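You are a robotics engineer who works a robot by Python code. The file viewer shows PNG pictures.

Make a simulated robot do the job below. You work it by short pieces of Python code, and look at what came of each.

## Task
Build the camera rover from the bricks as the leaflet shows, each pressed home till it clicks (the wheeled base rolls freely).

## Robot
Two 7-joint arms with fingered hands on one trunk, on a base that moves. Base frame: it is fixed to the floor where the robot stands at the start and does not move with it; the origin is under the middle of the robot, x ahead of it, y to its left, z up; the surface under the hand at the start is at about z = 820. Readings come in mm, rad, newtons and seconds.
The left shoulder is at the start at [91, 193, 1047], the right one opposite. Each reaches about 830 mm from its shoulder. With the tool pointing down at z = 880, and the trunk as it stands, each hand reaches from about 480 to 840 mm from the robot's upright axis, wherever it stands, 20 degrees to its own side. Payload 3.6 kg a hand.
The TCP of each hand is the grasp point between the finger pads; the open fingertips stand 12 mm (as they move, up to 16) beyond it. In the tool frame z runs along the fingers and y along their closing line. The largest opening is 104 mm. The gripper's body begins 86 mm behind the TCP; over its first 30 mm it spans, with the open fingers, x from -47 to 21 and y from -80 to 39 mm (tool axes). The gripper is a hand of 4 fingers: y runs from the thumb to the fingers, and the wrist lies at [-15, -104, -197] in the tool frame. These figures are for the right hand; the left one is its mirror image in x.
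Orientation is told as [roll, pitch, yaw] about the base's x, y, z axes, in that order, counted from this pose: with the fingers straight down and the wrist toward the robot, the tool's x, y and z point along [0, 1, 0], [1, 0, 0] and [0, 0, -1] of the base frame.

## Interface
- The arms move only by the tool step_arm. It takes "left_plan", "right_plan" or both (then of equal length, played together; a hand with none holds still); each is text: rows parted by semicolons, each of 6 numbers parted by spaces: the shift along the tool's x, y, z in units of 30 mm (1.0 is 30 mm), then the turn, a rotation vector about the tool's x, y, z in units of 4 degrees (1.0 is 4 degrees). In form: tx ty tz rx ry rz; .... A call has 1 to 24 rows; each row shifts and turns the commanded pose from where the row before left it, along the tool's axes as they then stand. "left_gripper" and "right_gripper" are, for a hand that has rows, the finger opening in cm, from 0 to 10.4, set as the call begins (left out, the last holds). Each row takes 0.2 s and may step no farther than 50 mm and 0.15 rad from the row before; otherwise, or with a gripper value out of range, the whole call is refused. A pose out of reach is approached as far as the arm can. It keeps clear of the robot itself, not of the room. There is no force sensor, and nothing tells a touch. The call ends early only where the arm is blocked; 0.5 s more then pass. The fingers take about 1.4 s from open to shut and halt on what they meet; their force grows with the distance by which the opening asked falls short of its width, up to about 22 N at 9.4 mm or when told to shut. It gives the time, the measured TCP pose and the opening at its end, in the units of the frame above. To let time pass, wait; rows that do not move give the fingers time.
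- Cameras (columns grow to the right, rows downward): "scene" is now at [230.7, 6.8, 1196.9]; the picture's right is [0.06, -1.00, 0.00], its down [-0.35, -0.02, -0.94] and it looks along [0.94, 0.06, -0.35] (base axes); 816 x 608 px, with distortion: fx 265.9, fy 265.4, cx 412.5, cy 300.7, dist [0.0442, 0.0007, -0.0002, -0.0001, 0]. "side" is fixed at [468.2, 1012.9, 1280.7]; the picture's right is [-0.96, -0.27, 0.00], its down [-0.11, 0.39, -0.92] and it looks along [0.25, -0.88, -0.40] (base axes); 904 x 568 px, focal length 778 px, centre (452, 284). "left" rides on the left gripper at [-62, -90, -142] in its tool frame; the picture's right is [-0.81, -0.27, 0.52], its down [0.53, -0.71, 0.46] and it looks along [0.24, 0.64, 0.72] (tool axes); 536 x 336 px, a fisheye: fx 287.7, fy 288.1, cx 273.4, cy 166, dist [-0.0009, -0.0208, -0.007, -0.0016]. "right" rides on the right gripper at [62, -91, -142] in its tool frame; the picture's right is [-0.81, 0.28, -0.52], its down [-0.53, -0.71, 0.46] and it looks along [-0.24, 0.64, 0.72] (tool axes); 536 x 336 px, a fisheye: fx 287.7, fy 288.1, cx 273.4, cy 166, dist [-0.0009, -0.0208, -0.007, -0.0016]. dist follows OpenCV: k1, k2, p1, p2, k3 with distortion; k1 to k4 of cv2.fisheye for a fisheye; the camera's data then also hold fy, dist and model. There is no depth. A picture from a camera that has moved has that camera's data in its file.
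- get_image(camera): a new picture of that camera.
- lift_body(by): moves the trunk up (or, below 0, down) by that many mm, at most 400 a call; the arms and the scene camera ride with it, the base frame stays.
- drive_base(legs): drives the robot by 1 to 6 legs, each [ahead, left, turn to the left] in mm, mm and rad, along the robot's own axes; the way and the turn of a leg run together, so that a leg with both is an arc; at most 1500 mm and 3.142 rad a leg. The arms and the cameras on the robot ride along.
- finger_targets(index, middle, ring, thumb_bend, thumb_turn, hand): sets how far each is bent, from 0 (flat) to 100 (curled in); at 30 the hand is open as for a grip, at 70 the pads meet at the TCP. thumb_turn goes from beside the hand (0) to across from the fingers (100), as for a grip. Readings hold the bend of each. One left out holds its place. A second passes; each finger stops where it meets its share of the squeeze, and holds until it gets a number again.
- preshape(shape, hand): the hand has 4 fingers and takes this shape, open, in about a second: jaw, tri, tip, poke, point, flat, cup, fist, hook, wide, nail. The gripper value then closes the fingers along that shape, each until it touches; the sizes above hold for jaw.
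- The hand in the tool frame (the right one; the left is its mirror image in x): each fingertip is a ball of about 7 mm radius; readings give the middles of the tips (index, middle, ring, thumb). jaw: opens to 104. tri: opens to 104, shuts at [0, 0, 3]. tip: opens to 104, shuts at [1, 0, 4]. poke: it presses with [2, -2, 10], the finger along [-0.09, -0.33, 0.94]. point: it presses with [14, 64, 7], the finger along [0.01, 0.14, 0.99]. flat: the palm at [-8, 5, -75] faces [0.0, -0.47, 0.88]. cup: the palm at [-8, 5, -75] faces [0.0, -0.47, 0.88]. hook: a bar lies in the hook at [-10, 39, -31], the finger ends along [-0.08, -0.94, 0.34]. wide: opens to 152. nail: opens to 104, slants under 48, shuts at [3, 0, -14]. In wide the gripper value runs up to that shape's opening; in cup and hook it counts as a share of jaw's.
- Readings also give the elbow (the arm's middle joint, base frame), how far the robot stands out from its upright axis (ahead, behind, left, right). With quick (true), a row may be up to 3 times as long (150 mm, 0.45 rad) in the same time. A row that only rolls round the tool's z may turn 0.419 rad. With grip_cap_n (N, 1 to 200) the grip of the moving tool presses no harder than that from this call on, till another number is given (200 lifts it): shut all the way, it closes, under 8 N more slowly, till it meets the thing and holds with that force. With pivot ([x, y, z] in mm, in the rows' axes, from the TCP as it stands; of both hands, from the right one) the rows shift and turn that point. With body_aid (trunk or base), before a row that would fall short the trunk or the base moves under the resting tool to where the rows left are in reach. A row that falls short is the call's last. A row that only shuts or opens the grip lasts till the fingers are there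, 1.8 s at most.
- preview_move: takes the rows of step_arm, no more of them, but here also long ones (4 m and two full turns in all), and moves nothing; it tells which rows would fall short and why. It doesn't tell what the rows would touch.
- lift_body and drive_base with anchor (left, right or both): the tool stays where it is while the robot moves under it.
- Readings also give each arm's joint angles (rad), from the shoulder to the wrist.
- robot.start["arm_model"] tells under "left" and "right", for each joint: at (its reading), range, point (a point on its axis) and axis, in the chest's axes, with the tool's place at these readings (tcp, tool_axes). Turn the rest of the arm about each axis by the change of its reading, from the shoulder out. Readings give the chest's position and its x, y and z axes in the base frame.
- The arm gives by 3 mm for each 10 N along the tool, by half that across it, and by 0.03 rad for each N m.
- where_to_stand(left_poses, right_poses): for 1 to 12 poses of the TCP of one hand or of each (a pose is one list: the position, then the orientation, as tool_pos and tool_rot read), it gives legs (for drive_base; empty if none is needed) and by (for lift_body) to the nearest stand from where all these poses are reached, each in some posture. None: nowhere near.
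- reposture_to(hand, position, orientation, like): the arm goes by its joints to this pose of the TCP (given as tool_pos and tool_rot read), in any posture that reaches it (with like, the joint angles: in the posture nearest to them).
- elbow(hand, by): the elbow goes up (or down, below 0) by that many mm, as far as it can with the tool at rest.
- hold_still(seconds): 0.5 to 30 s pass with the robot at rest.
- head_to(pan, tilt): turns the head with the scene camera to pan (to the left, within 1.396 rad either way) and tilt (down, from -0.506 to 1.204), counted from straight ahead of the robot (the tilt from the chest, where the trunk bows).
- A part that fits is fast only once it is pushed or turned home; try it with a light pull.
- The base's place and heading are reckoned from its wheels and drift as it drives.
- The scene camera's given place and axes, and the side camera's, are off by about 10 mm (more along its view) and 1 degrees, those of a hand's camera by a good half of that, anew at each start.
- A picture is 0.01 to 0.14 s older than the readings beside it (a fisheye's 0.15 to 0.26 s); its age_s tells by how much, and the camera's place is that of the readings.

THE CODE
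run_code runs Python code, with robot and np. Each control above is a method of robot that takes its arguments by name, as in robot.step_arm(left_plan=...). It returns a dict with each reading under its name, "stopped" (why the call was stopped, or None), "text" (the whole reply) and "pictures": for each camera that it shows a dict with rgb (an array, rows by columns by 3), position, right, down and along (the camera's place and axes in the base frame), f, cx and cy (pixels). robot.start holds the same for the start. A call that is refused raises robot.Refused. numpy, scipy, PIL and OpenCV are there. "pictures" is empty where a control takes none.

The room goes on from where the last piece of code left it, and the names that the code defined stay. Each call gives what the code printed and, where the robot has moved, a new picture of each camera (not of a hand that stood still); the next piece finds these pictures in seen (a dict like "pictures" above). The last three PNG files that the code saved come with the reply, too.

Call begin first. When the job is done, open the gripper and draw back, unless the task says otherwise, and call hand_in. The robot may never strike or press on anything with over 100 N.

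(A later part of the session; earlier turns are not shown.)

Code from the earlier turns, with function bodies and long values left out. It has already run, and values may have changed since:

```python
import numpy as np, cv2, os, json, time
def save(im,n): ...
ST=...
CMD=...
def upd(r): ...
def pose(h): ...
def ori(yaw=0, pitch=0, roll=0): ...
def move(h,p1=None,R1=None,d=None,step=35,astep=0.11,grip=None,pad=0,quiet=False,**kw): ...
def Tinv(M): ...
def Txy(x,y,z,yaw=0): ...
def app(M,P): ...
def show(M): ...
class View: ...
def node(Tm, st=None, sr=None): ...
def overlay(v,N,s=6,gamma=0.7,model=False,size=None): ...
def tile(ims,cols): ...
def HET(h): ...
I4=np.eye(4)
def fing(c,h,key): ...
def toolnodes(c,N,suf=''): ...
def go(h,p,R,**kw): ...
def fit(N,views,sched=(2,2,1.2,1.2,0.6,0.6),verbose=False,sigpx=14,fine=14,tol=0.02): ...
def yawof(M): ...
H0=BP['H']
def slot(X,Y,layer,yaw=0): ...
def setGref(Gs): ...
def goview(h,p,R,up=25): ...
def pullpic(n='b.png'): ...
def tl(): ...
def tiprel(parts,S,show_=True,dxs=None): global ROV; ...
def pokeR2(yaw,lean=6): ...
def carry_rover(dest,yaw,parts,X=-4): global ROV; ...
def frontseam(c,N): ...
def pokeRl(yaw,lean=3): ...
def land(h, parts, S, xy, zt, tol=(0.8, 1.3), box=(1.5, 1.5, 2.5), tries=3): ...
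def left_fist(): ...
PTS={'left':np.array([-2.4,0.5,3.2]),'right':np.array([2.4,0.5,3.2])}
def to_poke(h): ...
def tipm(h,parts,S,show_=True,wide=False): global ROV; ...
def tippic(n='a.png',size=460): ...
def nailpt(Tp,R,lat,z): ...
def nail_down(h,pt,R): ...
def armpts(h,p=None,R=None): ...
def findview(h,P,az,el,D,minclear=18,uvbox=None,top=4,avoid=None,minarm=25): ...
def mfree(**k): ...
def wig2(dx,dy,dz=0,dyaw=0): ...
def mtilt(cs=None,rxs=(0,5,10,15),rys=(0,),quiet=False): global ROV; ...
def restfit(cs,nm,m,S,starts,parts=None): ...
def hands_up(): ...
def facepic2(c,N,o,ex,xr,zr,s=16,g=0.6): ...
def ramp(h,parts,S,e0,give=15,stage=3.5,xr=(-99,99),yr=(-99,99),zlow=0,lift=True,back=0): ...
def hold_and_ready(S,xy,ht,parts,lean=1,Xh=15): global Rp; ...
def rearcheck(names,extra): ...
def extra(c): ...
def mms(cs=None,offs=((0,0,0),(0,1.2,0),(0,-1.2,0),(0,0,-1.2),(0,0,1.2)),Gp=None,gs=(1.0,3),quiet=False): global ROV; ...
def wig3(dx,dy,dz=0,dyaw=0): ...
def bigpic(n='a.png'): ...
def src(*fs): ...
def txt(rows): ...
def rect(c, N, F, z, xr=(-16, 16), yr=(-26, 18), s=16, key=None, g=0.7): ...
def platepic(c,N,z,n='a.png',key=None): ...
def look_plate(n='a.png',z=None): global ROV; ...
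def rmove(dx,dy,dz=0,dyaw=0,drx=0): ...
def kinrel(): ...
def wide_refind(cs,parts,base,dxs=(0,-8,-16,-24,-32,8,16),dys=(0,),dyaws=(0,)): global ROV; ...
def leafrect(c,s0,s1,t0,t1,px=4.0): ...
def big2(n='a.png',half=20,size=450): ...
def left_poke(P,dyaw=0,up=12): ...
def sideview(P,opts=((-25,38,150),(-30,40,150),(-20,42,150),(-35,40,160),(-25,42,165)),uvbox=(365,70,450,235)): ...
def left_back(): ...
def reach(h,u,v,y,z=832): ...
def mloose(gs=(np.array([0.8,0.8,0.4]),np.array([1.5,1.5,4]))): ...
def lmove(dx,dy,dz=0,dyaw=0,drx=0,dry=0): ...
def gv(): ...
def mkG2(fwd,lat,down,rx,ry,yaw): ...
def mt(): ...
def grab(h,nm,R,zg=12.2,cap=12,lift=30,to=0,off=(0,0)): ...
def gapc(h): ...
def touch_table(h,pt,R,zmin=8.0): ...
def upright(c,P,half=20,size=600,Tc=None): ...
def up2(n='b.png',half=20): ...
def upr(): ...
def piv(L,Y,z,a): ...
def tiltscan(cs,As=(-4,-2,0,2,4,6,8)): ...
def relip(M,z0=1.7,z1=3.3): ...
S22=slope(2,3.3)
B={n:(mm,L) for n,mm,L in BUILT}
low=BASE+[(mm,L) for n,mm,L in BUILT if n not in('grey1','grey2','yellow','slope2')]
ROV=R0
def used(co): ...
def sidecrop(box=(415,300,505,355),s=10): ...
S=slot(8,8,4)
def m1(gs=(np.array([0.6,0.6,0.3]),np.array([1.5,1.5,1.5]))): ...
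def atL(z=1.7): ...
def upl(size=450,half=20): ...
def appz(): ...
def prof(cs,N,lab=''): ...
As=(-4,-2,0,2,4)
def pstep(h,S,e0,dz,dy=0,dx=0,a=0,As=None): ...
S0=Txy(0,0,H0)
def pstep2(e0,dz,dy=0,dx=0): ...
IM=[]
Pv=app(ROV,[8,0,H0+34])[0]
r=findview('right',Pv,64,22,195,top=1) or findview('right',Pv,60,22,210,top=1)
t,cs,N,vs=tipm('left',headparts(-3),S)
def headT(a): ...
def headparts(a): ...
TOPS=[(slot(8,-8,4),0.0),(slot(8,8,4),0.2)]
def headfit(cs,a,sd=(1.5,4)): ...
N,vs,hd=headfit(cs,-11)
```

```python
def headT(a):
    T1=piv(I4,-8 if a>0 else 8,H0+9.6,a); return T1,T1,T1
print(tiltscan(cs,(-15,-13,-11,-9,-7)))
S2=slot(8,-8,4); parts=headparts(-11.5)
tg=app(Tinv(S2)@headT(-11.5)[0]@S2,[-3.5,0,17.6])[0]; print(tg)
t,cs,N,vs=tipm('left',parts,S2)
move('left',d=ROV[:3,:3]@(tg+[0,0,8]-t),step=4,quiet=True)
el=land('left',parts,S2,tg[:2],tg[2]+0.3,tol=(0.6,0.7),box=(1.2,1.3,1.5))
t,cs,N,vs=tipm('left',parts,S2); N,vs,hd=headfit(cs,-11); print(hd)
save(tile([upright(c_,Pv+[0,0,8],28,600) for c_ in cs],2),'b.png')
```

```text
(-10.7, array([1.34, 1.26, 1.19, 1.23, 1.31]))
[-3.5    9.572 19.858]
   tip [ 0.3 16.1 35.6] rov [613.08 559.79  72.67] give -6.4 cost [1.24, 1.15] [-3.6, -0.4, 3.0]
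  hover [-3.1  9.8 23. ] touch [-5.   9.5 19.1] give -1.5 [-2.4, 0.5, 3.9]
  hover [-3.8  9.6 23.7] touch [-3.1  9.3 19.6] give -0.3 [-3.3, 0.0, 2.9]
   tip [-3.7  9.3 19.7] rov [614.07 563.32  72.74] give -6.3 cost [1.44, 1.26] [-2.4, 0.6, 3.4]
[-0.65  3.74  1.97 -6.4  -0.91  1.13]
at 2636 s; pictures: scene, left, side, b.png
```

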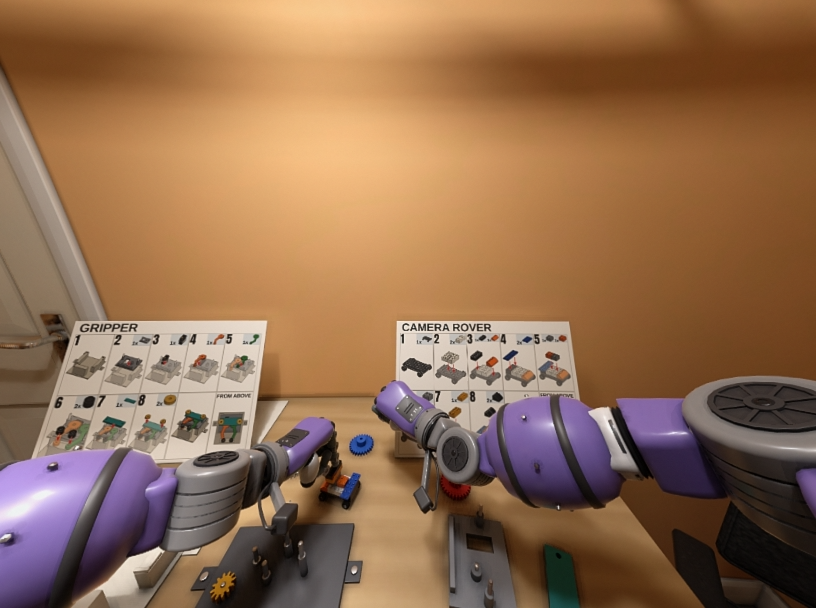

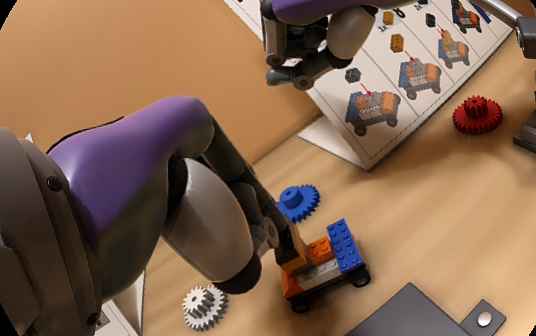

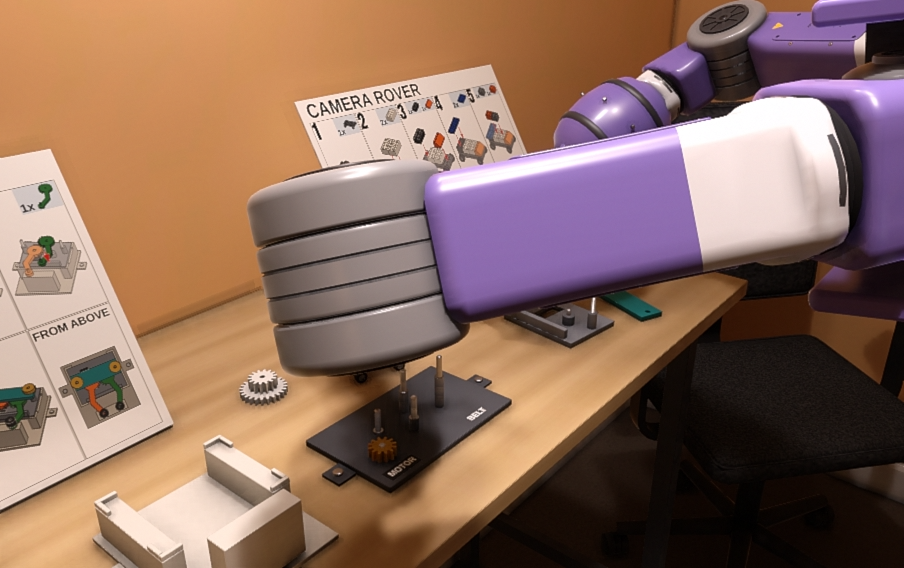

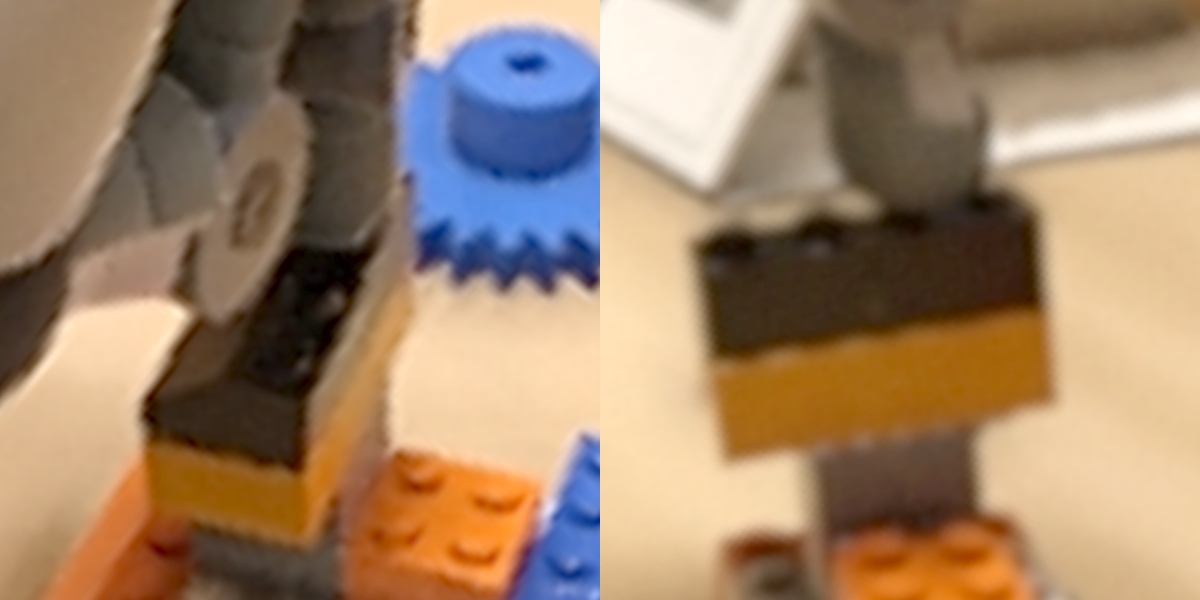

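```python
def pstep3(e0,dz,dy=0,dx=0,a=0):
    h='left'; move(h,d=ROV[:3,:3]@[dx,dy,-dz],step=1.0,quiet=True)
    t,cs,N,vs=tipm(h,headparts(a),slot(8,0,4),False); cur=(pose(h)[0]-CMD[h][0])[2]-e0
    N,vs,hd=headfit(cs,a if a else 0.01)
    print('   ~%d N tip'%(cur/0.3),t.round(1),'rov',show(ROV)[[0,1,5]],ST[h+'_fingertips'][0],'head',hd)
    IM.append(upright(cs[1],app(ROV,[8,0,H0+40])[0],26,400)); return t,cur,cs,hd
IM=[]; a=-6
for dz,dy in ((1.5,-0.5),(2,-0.7),(2,-0.7)):
    t,cur,cs,hd=pstep3(-6.0,dz,dy,a=a); a=hd[3]
    if not -5.5<t[0]<-1.5 or a>1.5 or a<-8: print('stop'); break
save(tile(IM,3),'b.png')
```

```text
~3 N tip [-4.   1.  18.8] rov [613.28 563.01  72.65] [-2.4, 1.5, 2.1] head [-0.61  2.84  1.94 -4.72 -1.35  0.87]
   ~7 N tip [-5.   0.6 18.3] rov [614.06 563.8   72.7 ] [-2.4, 1.6, 3.9] head [-1.23  1.81  1.9  -3.03 -2.14  1.04]
   ~10 N tip [-5.3 -0.1 17.3] rov [614.6  562.93  72.58] [-2.3, 3.7, 3.6] head [-1.23  0.47  1.63 -0.12 -2.4   0.85]
at 2641 s; pictures: scene, side, b.png
```

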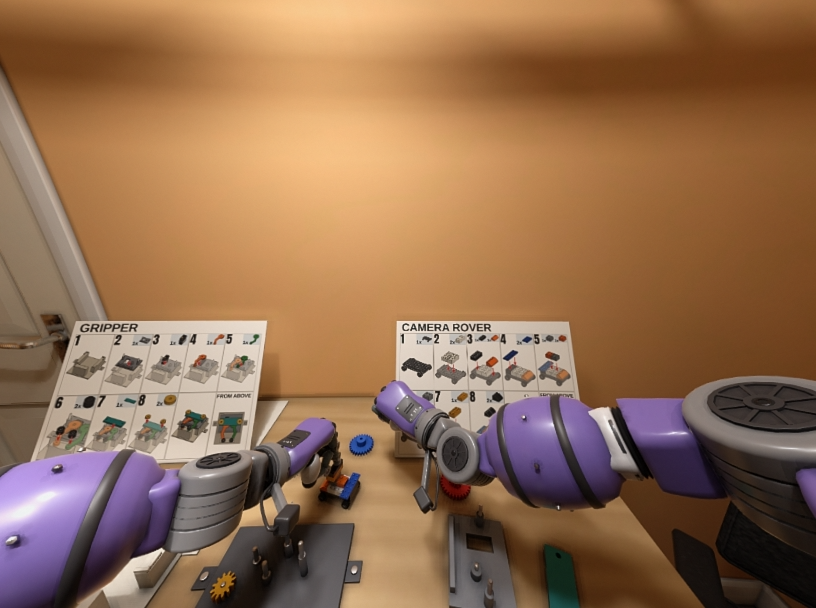

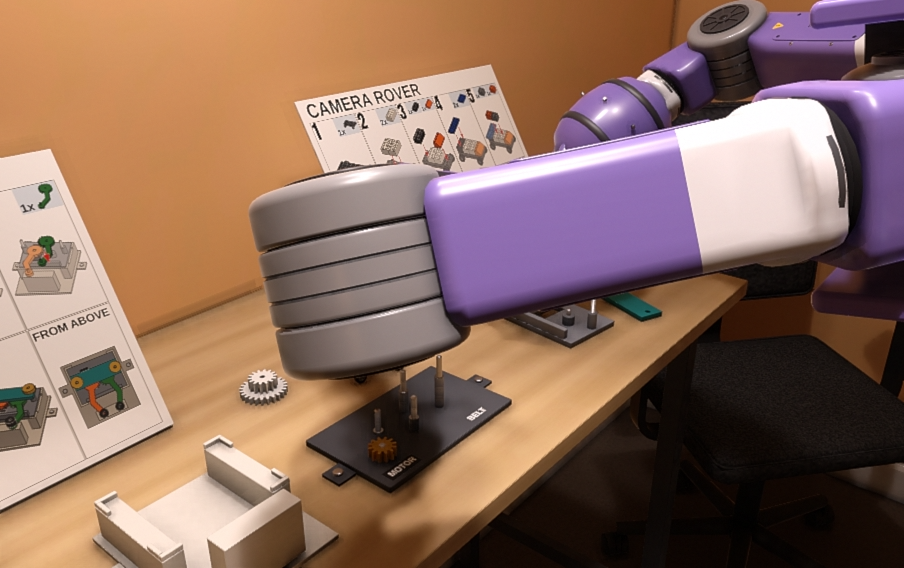

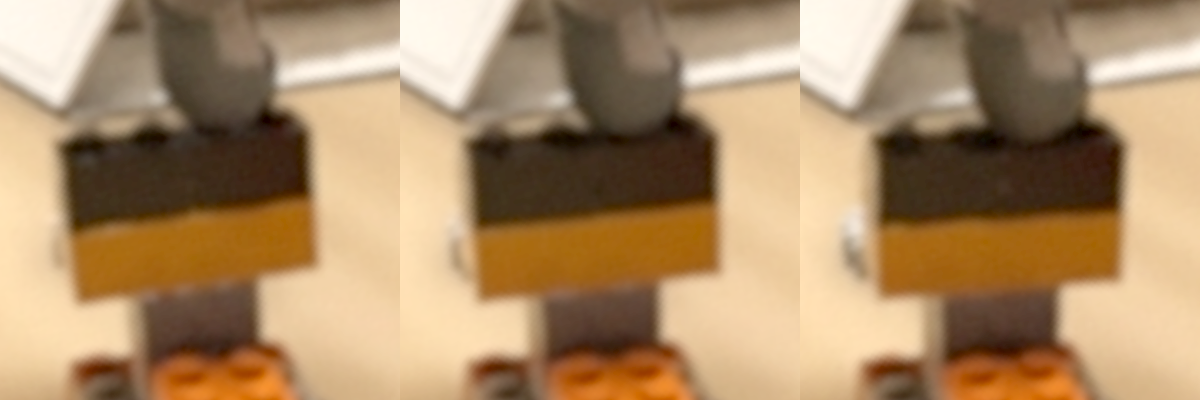

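```python
IM=[]
t,cur,cs,hd=pstep3(-6.0,-1.0,-1.5,a=0)
t,cur,cs,hd=pstep3(-6.0,-2.0,-0.5,a=0)
t,cur,cs,hd=pstep3(-6.0,-3.0,0,a=0)
move('left',d=[0,0,14],step=4,quiet=True); t,cur,cs,hd=pstep3(-6.0,0,0,a=0)
save(tile(IM,2),'b.png'); save(upright(cs[0],app(ROV,[8,0,H0+25])[0],30,700),'a.png')
```

```text
~6 N tip [-5.3 -1.8 17.2] rov [614.6  564.45  72.84] [-2.1, 3.4, 4.1] head [-1.29  0.31  1.63  0.31 -2.35  0.98]
   ~0 N tip [-5.3 -1.5 17.5] rov [614.6  564.05  72.72] [-2.3, 4.3, 4.2] head [-1.29  0.04  1.64  0.81 -2.37  0.9 ]
   ~-2 N tip [-4.9 -1.9 19.1] rov [614.26 563.81  72.74] [-2.8, 1.8, 4.0] head [-1.22 -0.02  1.65  0.88 -2.56  0.75]
   ~-4 N tip [-5.7 -1.3 33.6] rov [613.66 563.37  72.62] [-2.9, -0.8, 2.6] head [-1.07 -0.01  1.55  1.63 -2.14  1.12]
at 2647 s; pictures: scene, left, side, b.png, a.png
```

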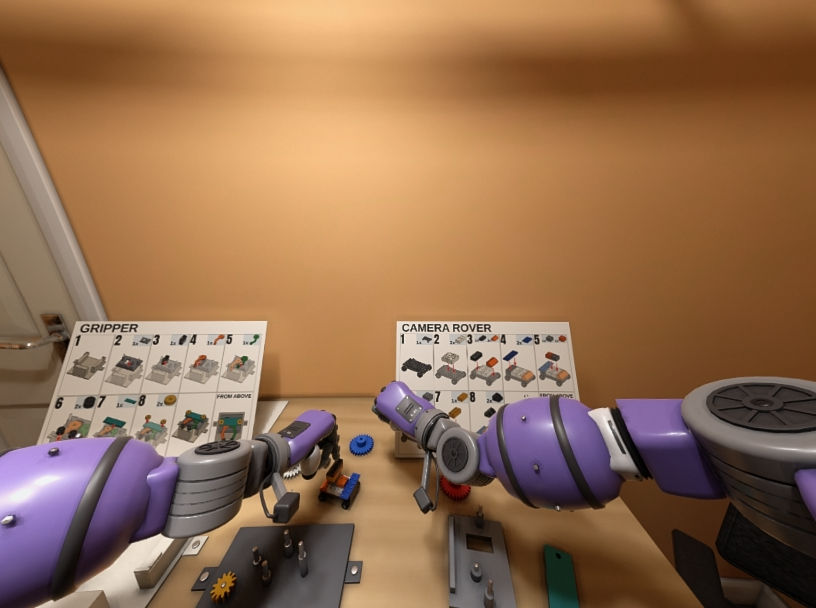

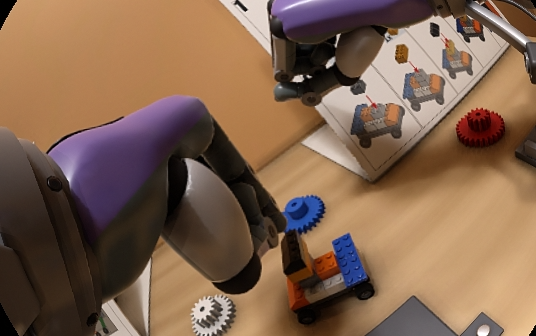

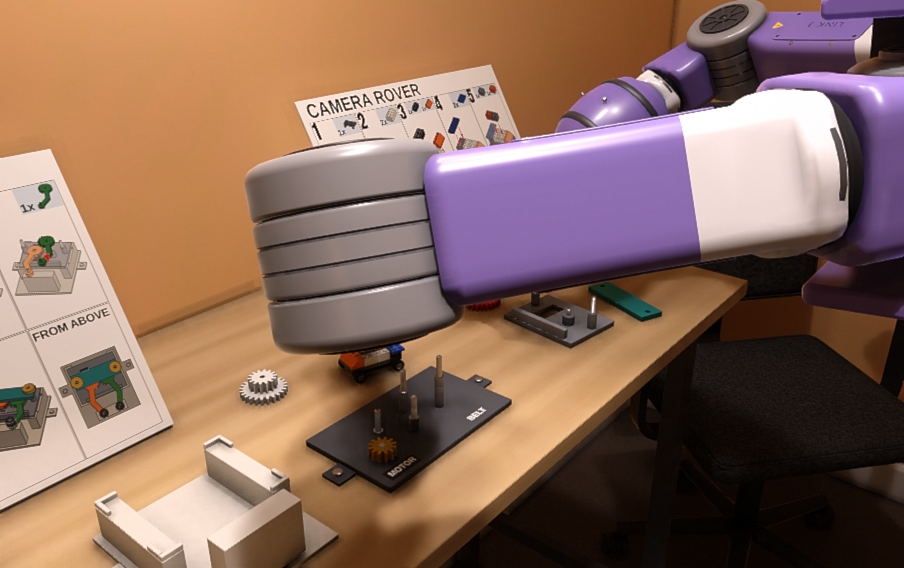

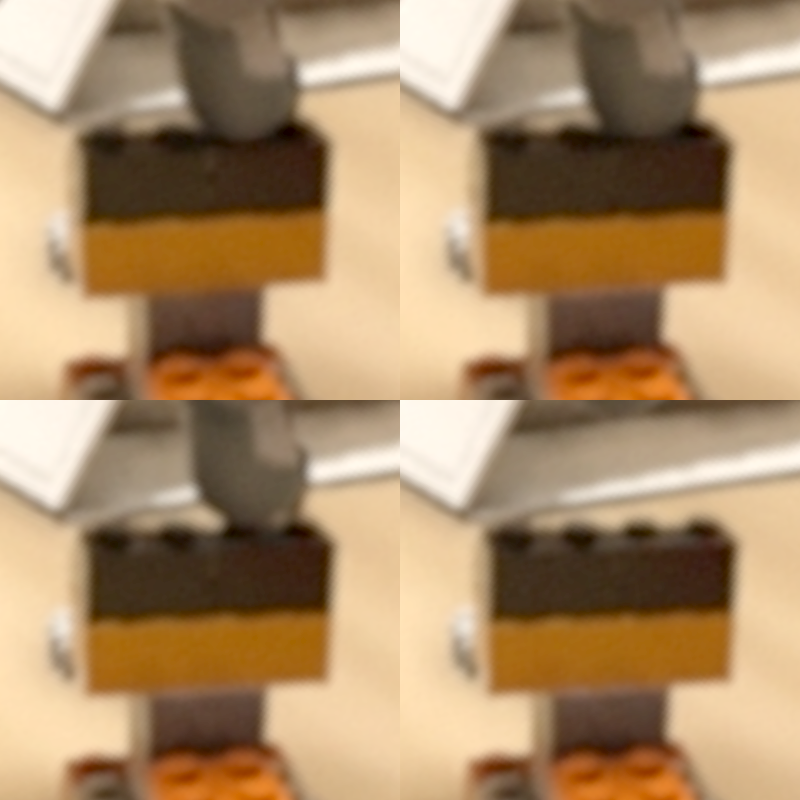

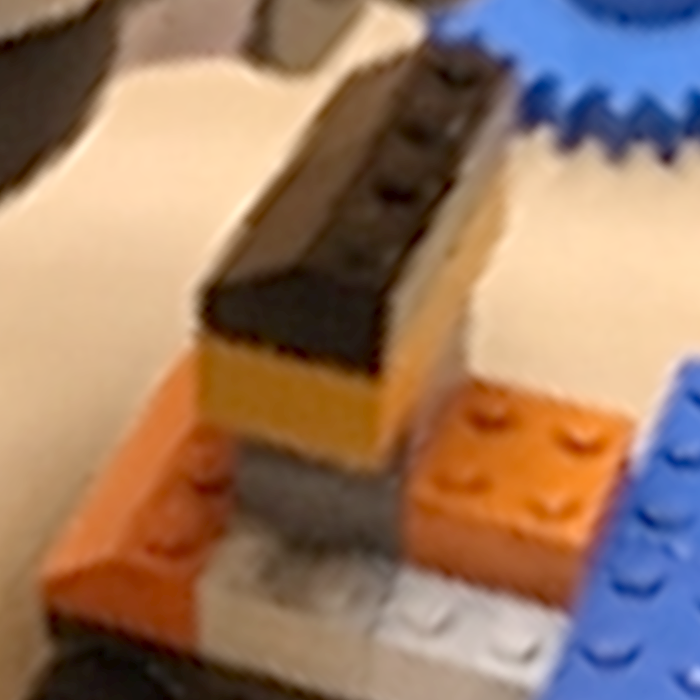

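```python
def set_stop(gap=-41.0):
    move('right',d=[-15,-10,30],step=10,quiet=True); go('right',[590,430,950],ori(65,-20),quiet=True); to_poke('right')
    Rp=pokeR2(yawof(ROV),1); tw=app(ROV,[-48,-5,H0+10])[0]; bk=-ROV[:3,0]
    go('right',tw+bk*35+[0,0,40]-Rp@PTS['right'],Rp,quiet=True); go('right',tw+bk*3+[0,0,5]-Rp@PTS['right'],Rp,step=10,quiet=True)
    for k in range(4):
        t,cs,N,vs=tipm('right',headparts(0),S0,False); d=np.array([gap,1,8.0])-t
        if np.all(np.abs(d)<[0.6,2,1.5]) or k==3: break
        move('right',d=ROV[:3,:3]@(d*[0.8,1,1]),step=2,quiet=True)
    print('stop at',t.round(1))
HZ=0.8
def headT(a):
    T1=Txy(0,0,HZ)@piv(I4,-8 if a>0 else 8,H0+9.6,a); return T1,T1,T1
set_stop()
Sc=slot(8,0,4); parts=headparts(0)
t,cs,N,vs=tipm('left',parts,Sc); move('left',d=ROV[:3,:3]@(np.array([-2.8,0,25])-t),step=4,quiet=True)
el=land('left',parts,Sc,(-2.8,0.0),18.3,tol=(0.5,0.7),box=(0.9,1.0,1.5))
IM=[]; t,cur,cs,hd=pstep3(-6.0,0,0); tippic()
```

```text
right [1.1 1.  3.7] [  6.3  -3.1 -41.4] [71.0, 93.0, 95.0, 100.0, 100.0]
stop at [-41.4   1.5   7.5]
   tip [-6.3 -1.1 33.9] rov [613.68 564.18  72.91] give -7.5 cost [1.5, 0.96] [-2.9, -0.8, 2.6]
  hover [-2.5  0.2 22. ] touch [-2.5  0.5 18.1] give 1.1 [-2.6, 1.8, 3.3]
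   ~1 N tip [-1.  -0.1 17.5] rov [613.27 563.54  73.28] [-1.8, -1.1, 2.1] head [-0.94  0.67  1.19  0.2  -2.27  0.93]
at 2666 s; pictures: scene, right, left, side, a.png
```

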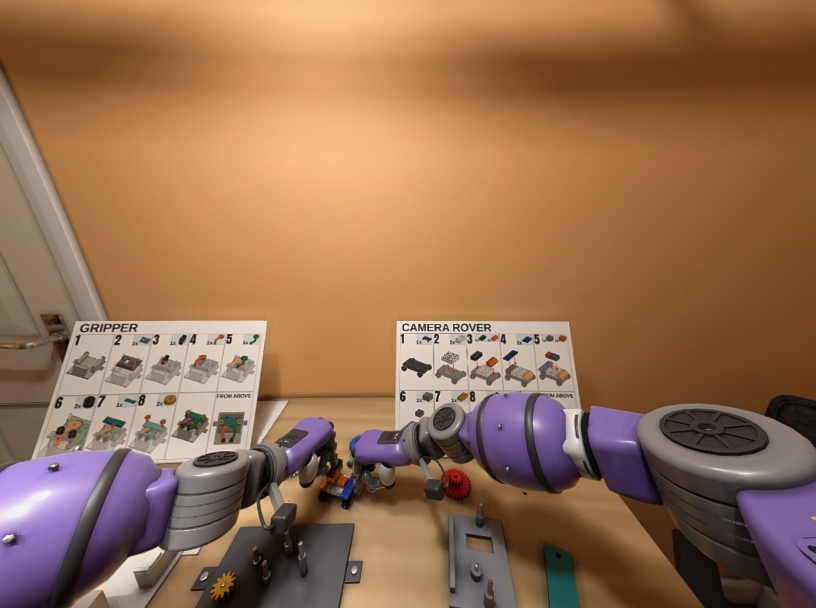

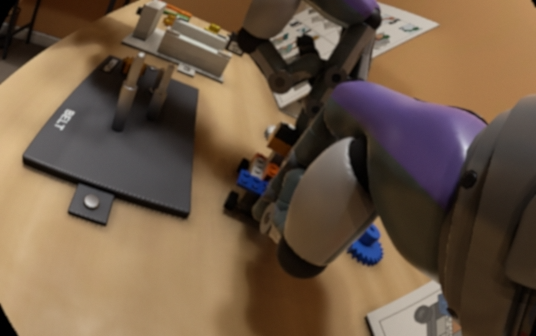

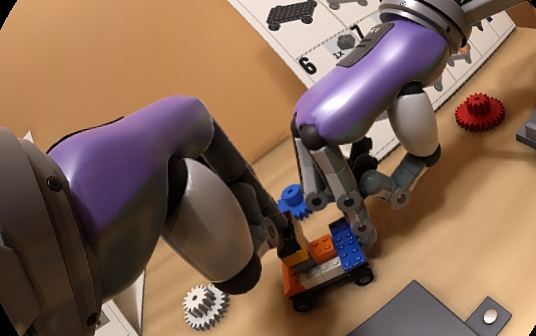

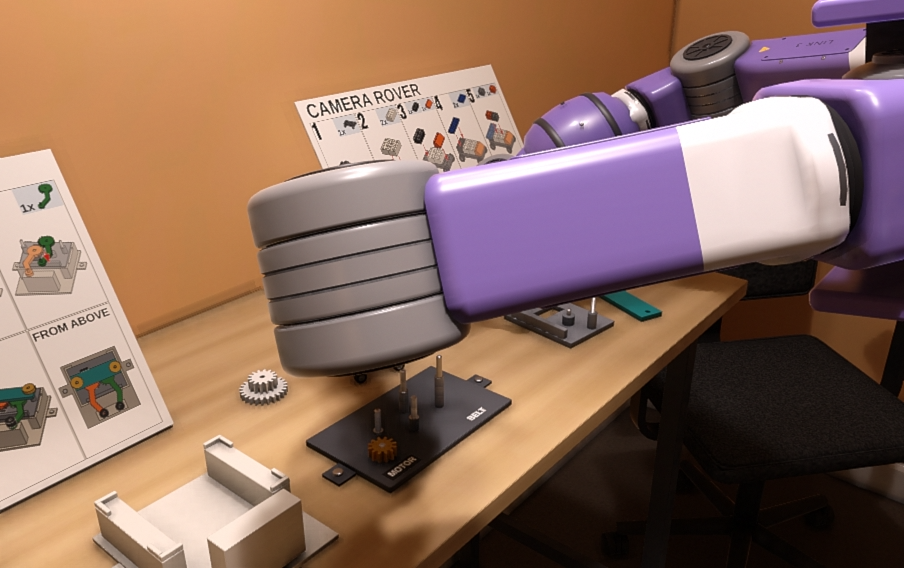

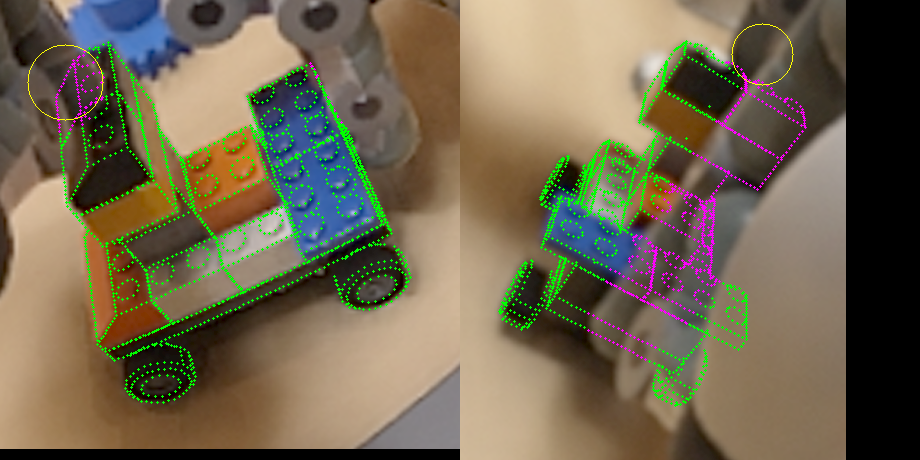

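```python
move('left',d=[0,0,4],step=2,quiet=True); t,cs,N,vs=tipm('left',parts,Sc)
for k in range(3):
    d=np.array([-3.2,0.3,20.6])-t
    if np.all(np.abs(d)<[0.45,0.7,1.0]): break
    move('left',d=ROV[:3,:3]@(d*[0.8,0.8,0.8]),step=2,quiet=True); t,cs,N,vs=tipm('left',parts,Sc)
ch=app(Tinv(N['o']['T']@S0)@N['right']['T'],PTS['right'])[0]; print('stop',ch.round(1))
move('left',d=[0,0,-(t[2]-18.2)-3.5],step=2.5,quiet=True)
IM=[]; t,cur,cs,hd=pstep3(-6.0,0,0)
```

```text
tip [-2.3  0.2 21.5] rov [614.42 563.5   73.21] give -5.7 cost [1.48, 0.95] [-3.3, -3.5, 1.6]
   tip [-3.2 -0.2 20.4] rov [613.13 563.35  73.12] give -7.3 cost [1.46, 0.95] [-3.3, -3.5, 1.6]
stop [-40.8   1.5   7.8]
   ~6 N tip [-1.4  0.3 16.4] rov [613.05 561.08  72.94] [-1.7, 2.2, 3.8] head [-0.02 -1.15  1.11  3.3  -0.28  1.14]
at 2671 s; pictures: scene, side
```

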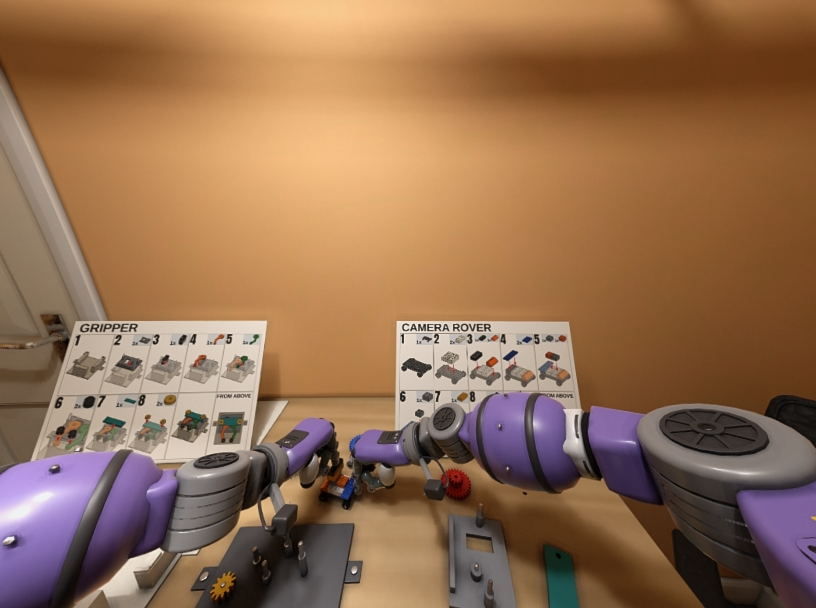

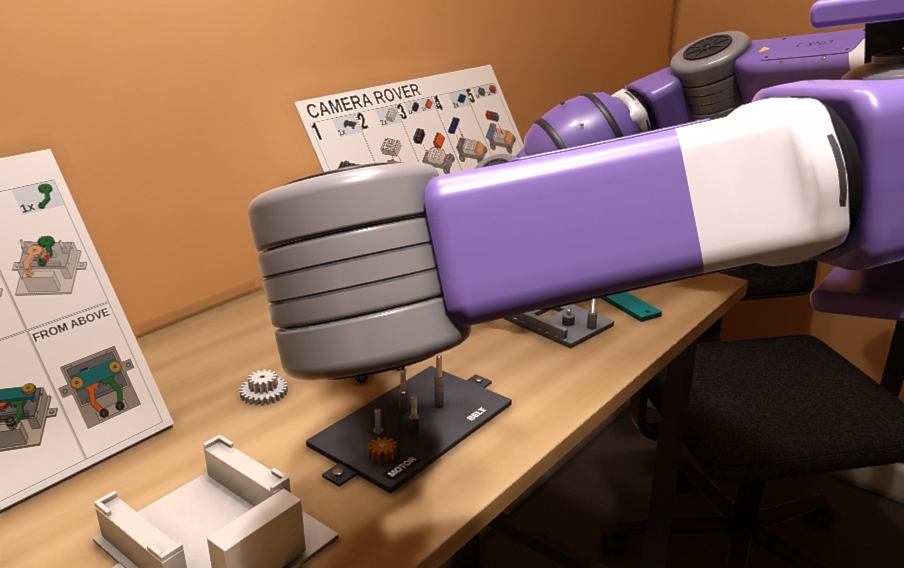

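```python
HZ=0.2; a=3
for dz,dy in ((2,0.2),(2,0.2),(2,0.2),(2,0)):
    t,cur,cs,hd=pstep3(-6.0,dz,dy,a=a); a=hd[3]
    if not -4.5<t[0]<0.3 or a>5.5 or a<-2.5 or t[2]<15 or hd[4]<-3 or hd[4]>3: print('stop'); break
save(tile(IM,3),'b.png'); save(upright(cs[0],app(ROV,[-6,0,H0+28])[0],40,800),'a.png')
```

```text
~13 N tip [-1.7 -0.4 16.9] rov [613.62 563.69  73.19] [-2.4, -1.2, 3.1] head [-0.86  0.15  0.89  0.84 -2.6   0.71]
   ~18 N tip [-1.2 -0.5 16.1] rov [614.33 561.36  73.18] [-2.4, -1.2, 3.1] head [-0.78  0.09  0.86  0.57 -2.06  1.  ]
   ~21 N tip [-1.3  0.6 15.4] rov [615.07 562.47  73.1 ] [-2.2, 1.0, 2.9] head [-0.56 -0.43  0.75  1.64 -2.09  1.14]
   ~22 N tip [-0.8 -0.3 14.2] rov [614.36 562.8   72.97] [-0.3, 6.8, 5.1] head [-0.1  -4.71  2.24  9.47  1.94  2.1 ]
stop
at 2678 s; pictures: scene, side, b.png, a.png
```

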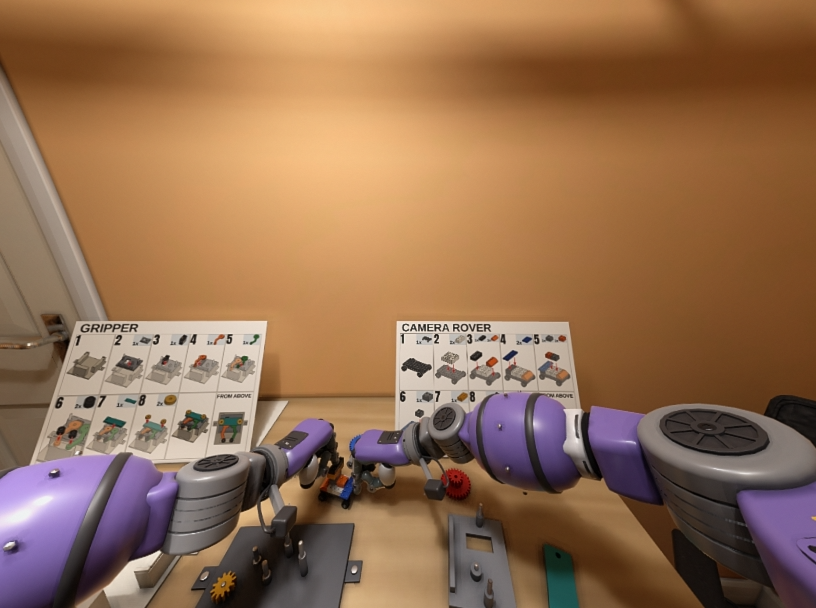

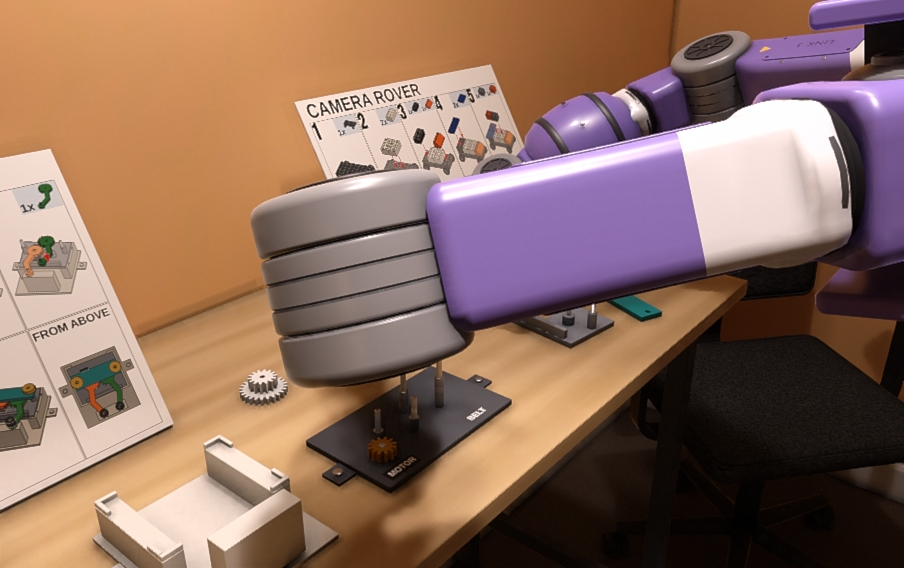

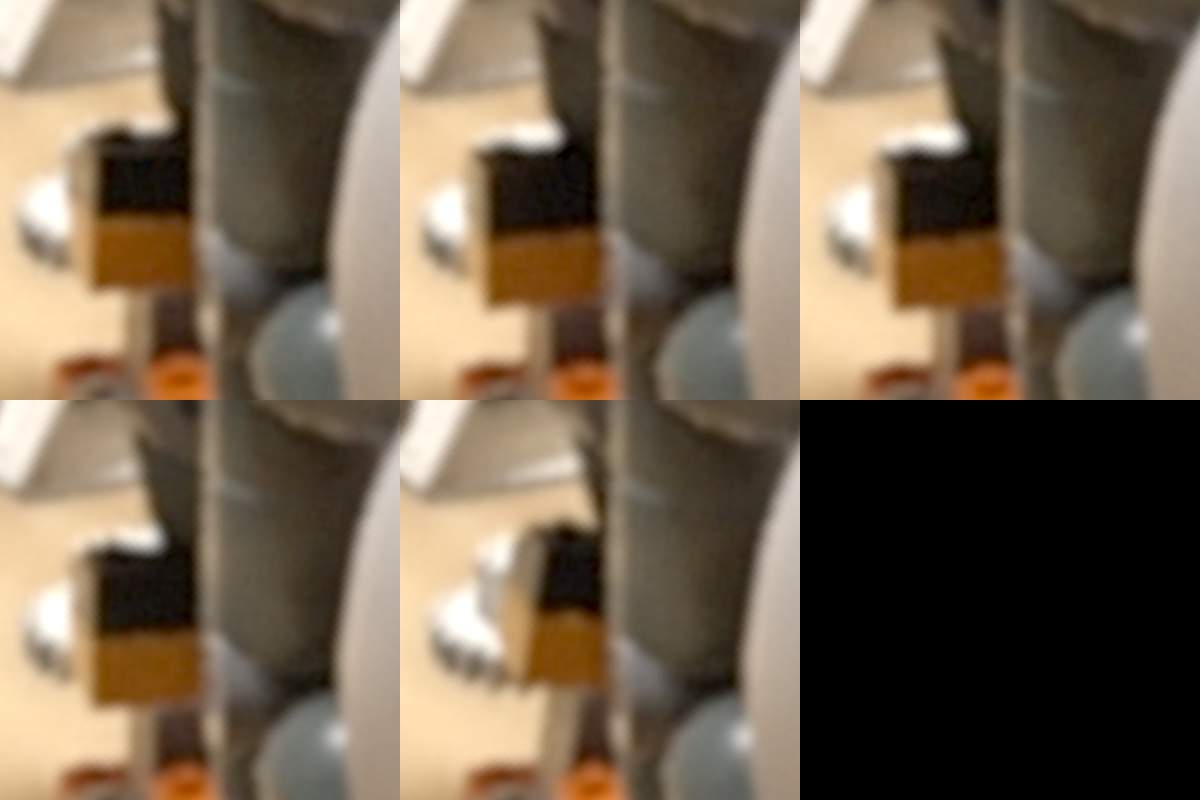

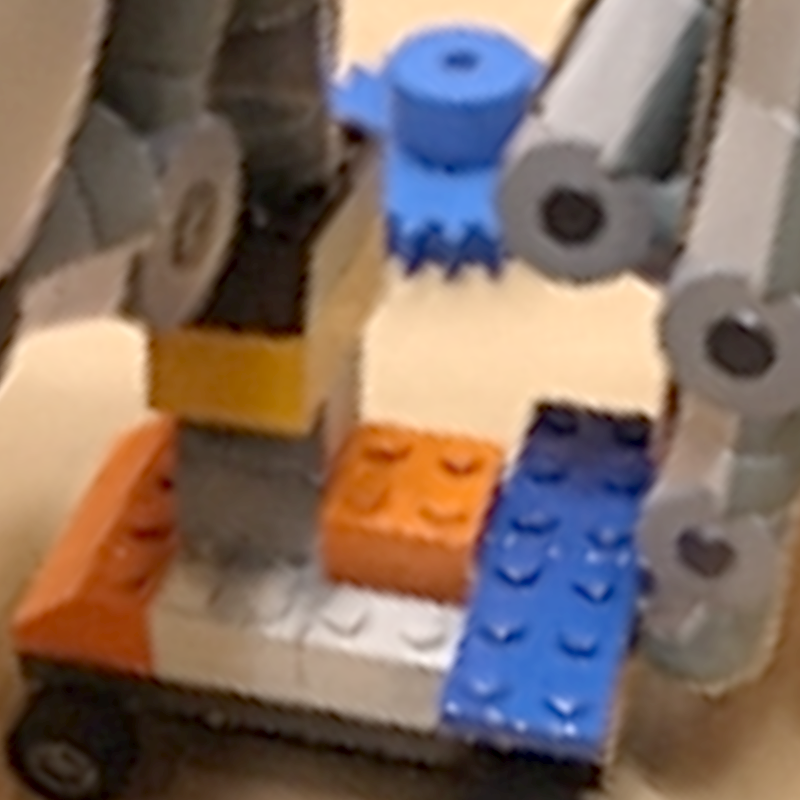

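```python
IM=[]; a=9
for dz in (-2,-2,-2,-2,-2):
    t,cur,cs,hd=pstep3(-6.0,dz,0,a=a); a=hd[3]
    if a>13 or a<-4: print('stop'); break
save(tile(IM,3),'b.png')
```

```text
~21 N tip [-1.5  0.1 15.7] rov [615.06 563.54  73.4 ] [-2.7, 2.7, 4.1] head [-0.8  -2.63  1.29  6.17 -1.79  0.92]
   ~12 N tip [-0.4  0.3 15. ] rov [613.87 561.29  73.27] [-2.7, 2.7, 4.1] head [ 0.05 -2.66  1.13  6.52 -0.41  1.48]
   ~12 N tip [-1.5  0.4 16.1] rov [614.65 562.52  73.24] [-2.7, 2.7, 4.1] head [-0.84 -2.34  1.26  6.12 -1.97  1.04]
   ~2 N tip [-1.8  1.2 16.2] rov [614.45 562.94  69.6 ] [-1.2, 3.5, 4.3] head [-1.14 -2.36  1.32  5.69 -2.16  1.  ]
   ~-3 N tip [-1.5  1.3 16.6] rov [614.25 562.76  69.58] [-1.2, 3.5, 4.3] head [-1.11 -1.96  1.45  5.44 -2.33  1.12]
at 2687 s; pictures: scene, side, b.png
```

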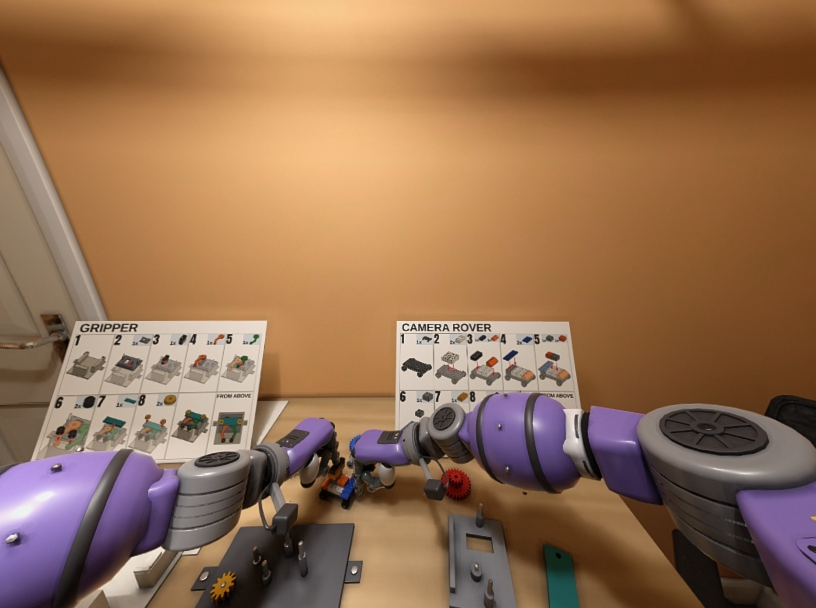

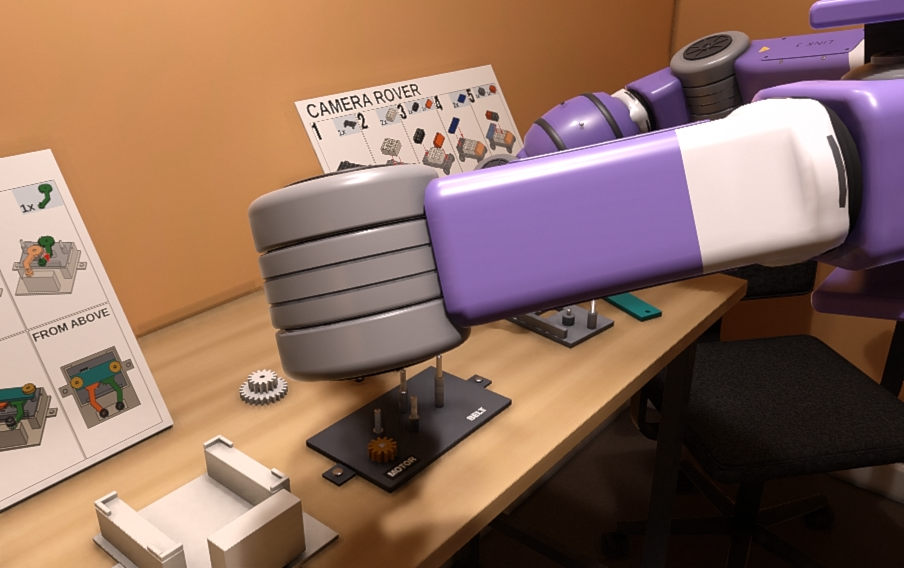

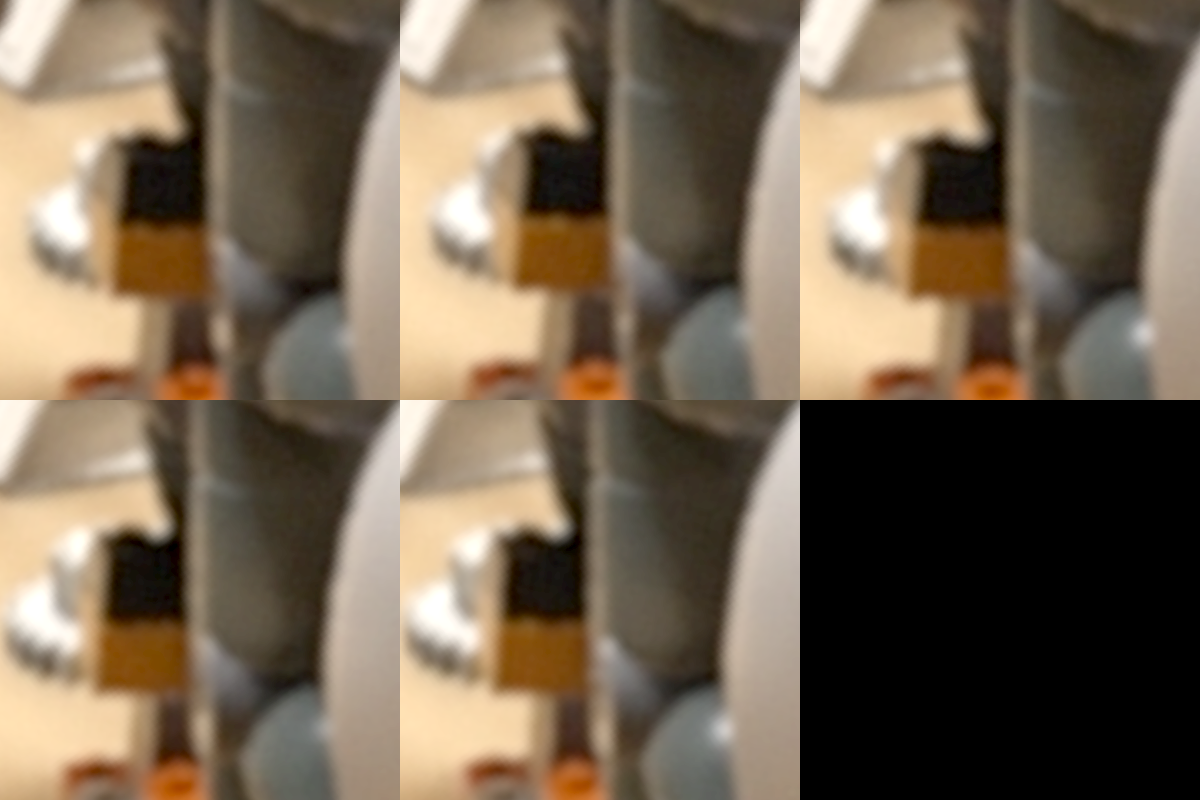

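```python
move('left',d=[0,0,5],step=2,quiet=True); move('left',d=[0,0,25],step=6,quiet=True)
move('right',d=-ROV[:3,0]*14,step=5,quiet=True); move('right',d=-ROV[:3,0]*20+[0,0,50],step=10,quiet=True)
go('right',[590,430,965],ori(60,-20),quiet=True,astep=0.09)
upd(robot.preshape(shape='tip',hand='right')); upd(robot.preshape(shape='fist',hand='right'))
t,cs,N,vs=tipm('left',headparts(5),Sc)
move('left',d=[0,0,25],step=8,quiet=True); upd(robot.preshape(shape='tip',hand='left')); left_fist()
Pv=app(ROV,[12,0,H0+30])[0]
r=findview('left',Pv,-75,24,145,top=1,uvbox=(365,70,460,235)) or findview('left',Pv,-65,24,150,top=1,uvbox=(365,70,460,235)); print(r[0][2]); cF=goview('left',*r[0][:2])
N,vs,hd=headfit([cF],5); print(hd)
save(upright(cF,Pv,28,900),'b.png')
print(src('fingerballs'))
print(ST['left_bend'])
```

```text
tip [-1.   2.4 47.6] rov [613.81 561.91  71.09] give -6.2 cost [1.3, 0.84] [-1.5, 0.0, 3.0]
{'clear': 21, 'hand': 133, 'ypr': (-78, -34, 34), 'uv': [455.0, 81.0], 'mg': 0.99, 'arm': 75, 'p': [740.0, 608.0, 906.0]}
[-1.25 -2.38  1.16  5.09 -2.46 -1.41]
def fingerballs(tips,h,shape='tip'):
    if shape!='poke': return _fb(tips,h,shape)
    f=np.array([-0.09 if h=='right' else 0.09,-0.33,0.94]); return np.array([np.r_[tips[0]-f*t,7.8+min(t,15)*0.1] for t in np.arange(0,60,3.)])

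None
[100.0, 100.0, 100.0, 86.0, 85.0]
at 2704 s; pictures: scene, right, left, side, b.png
```

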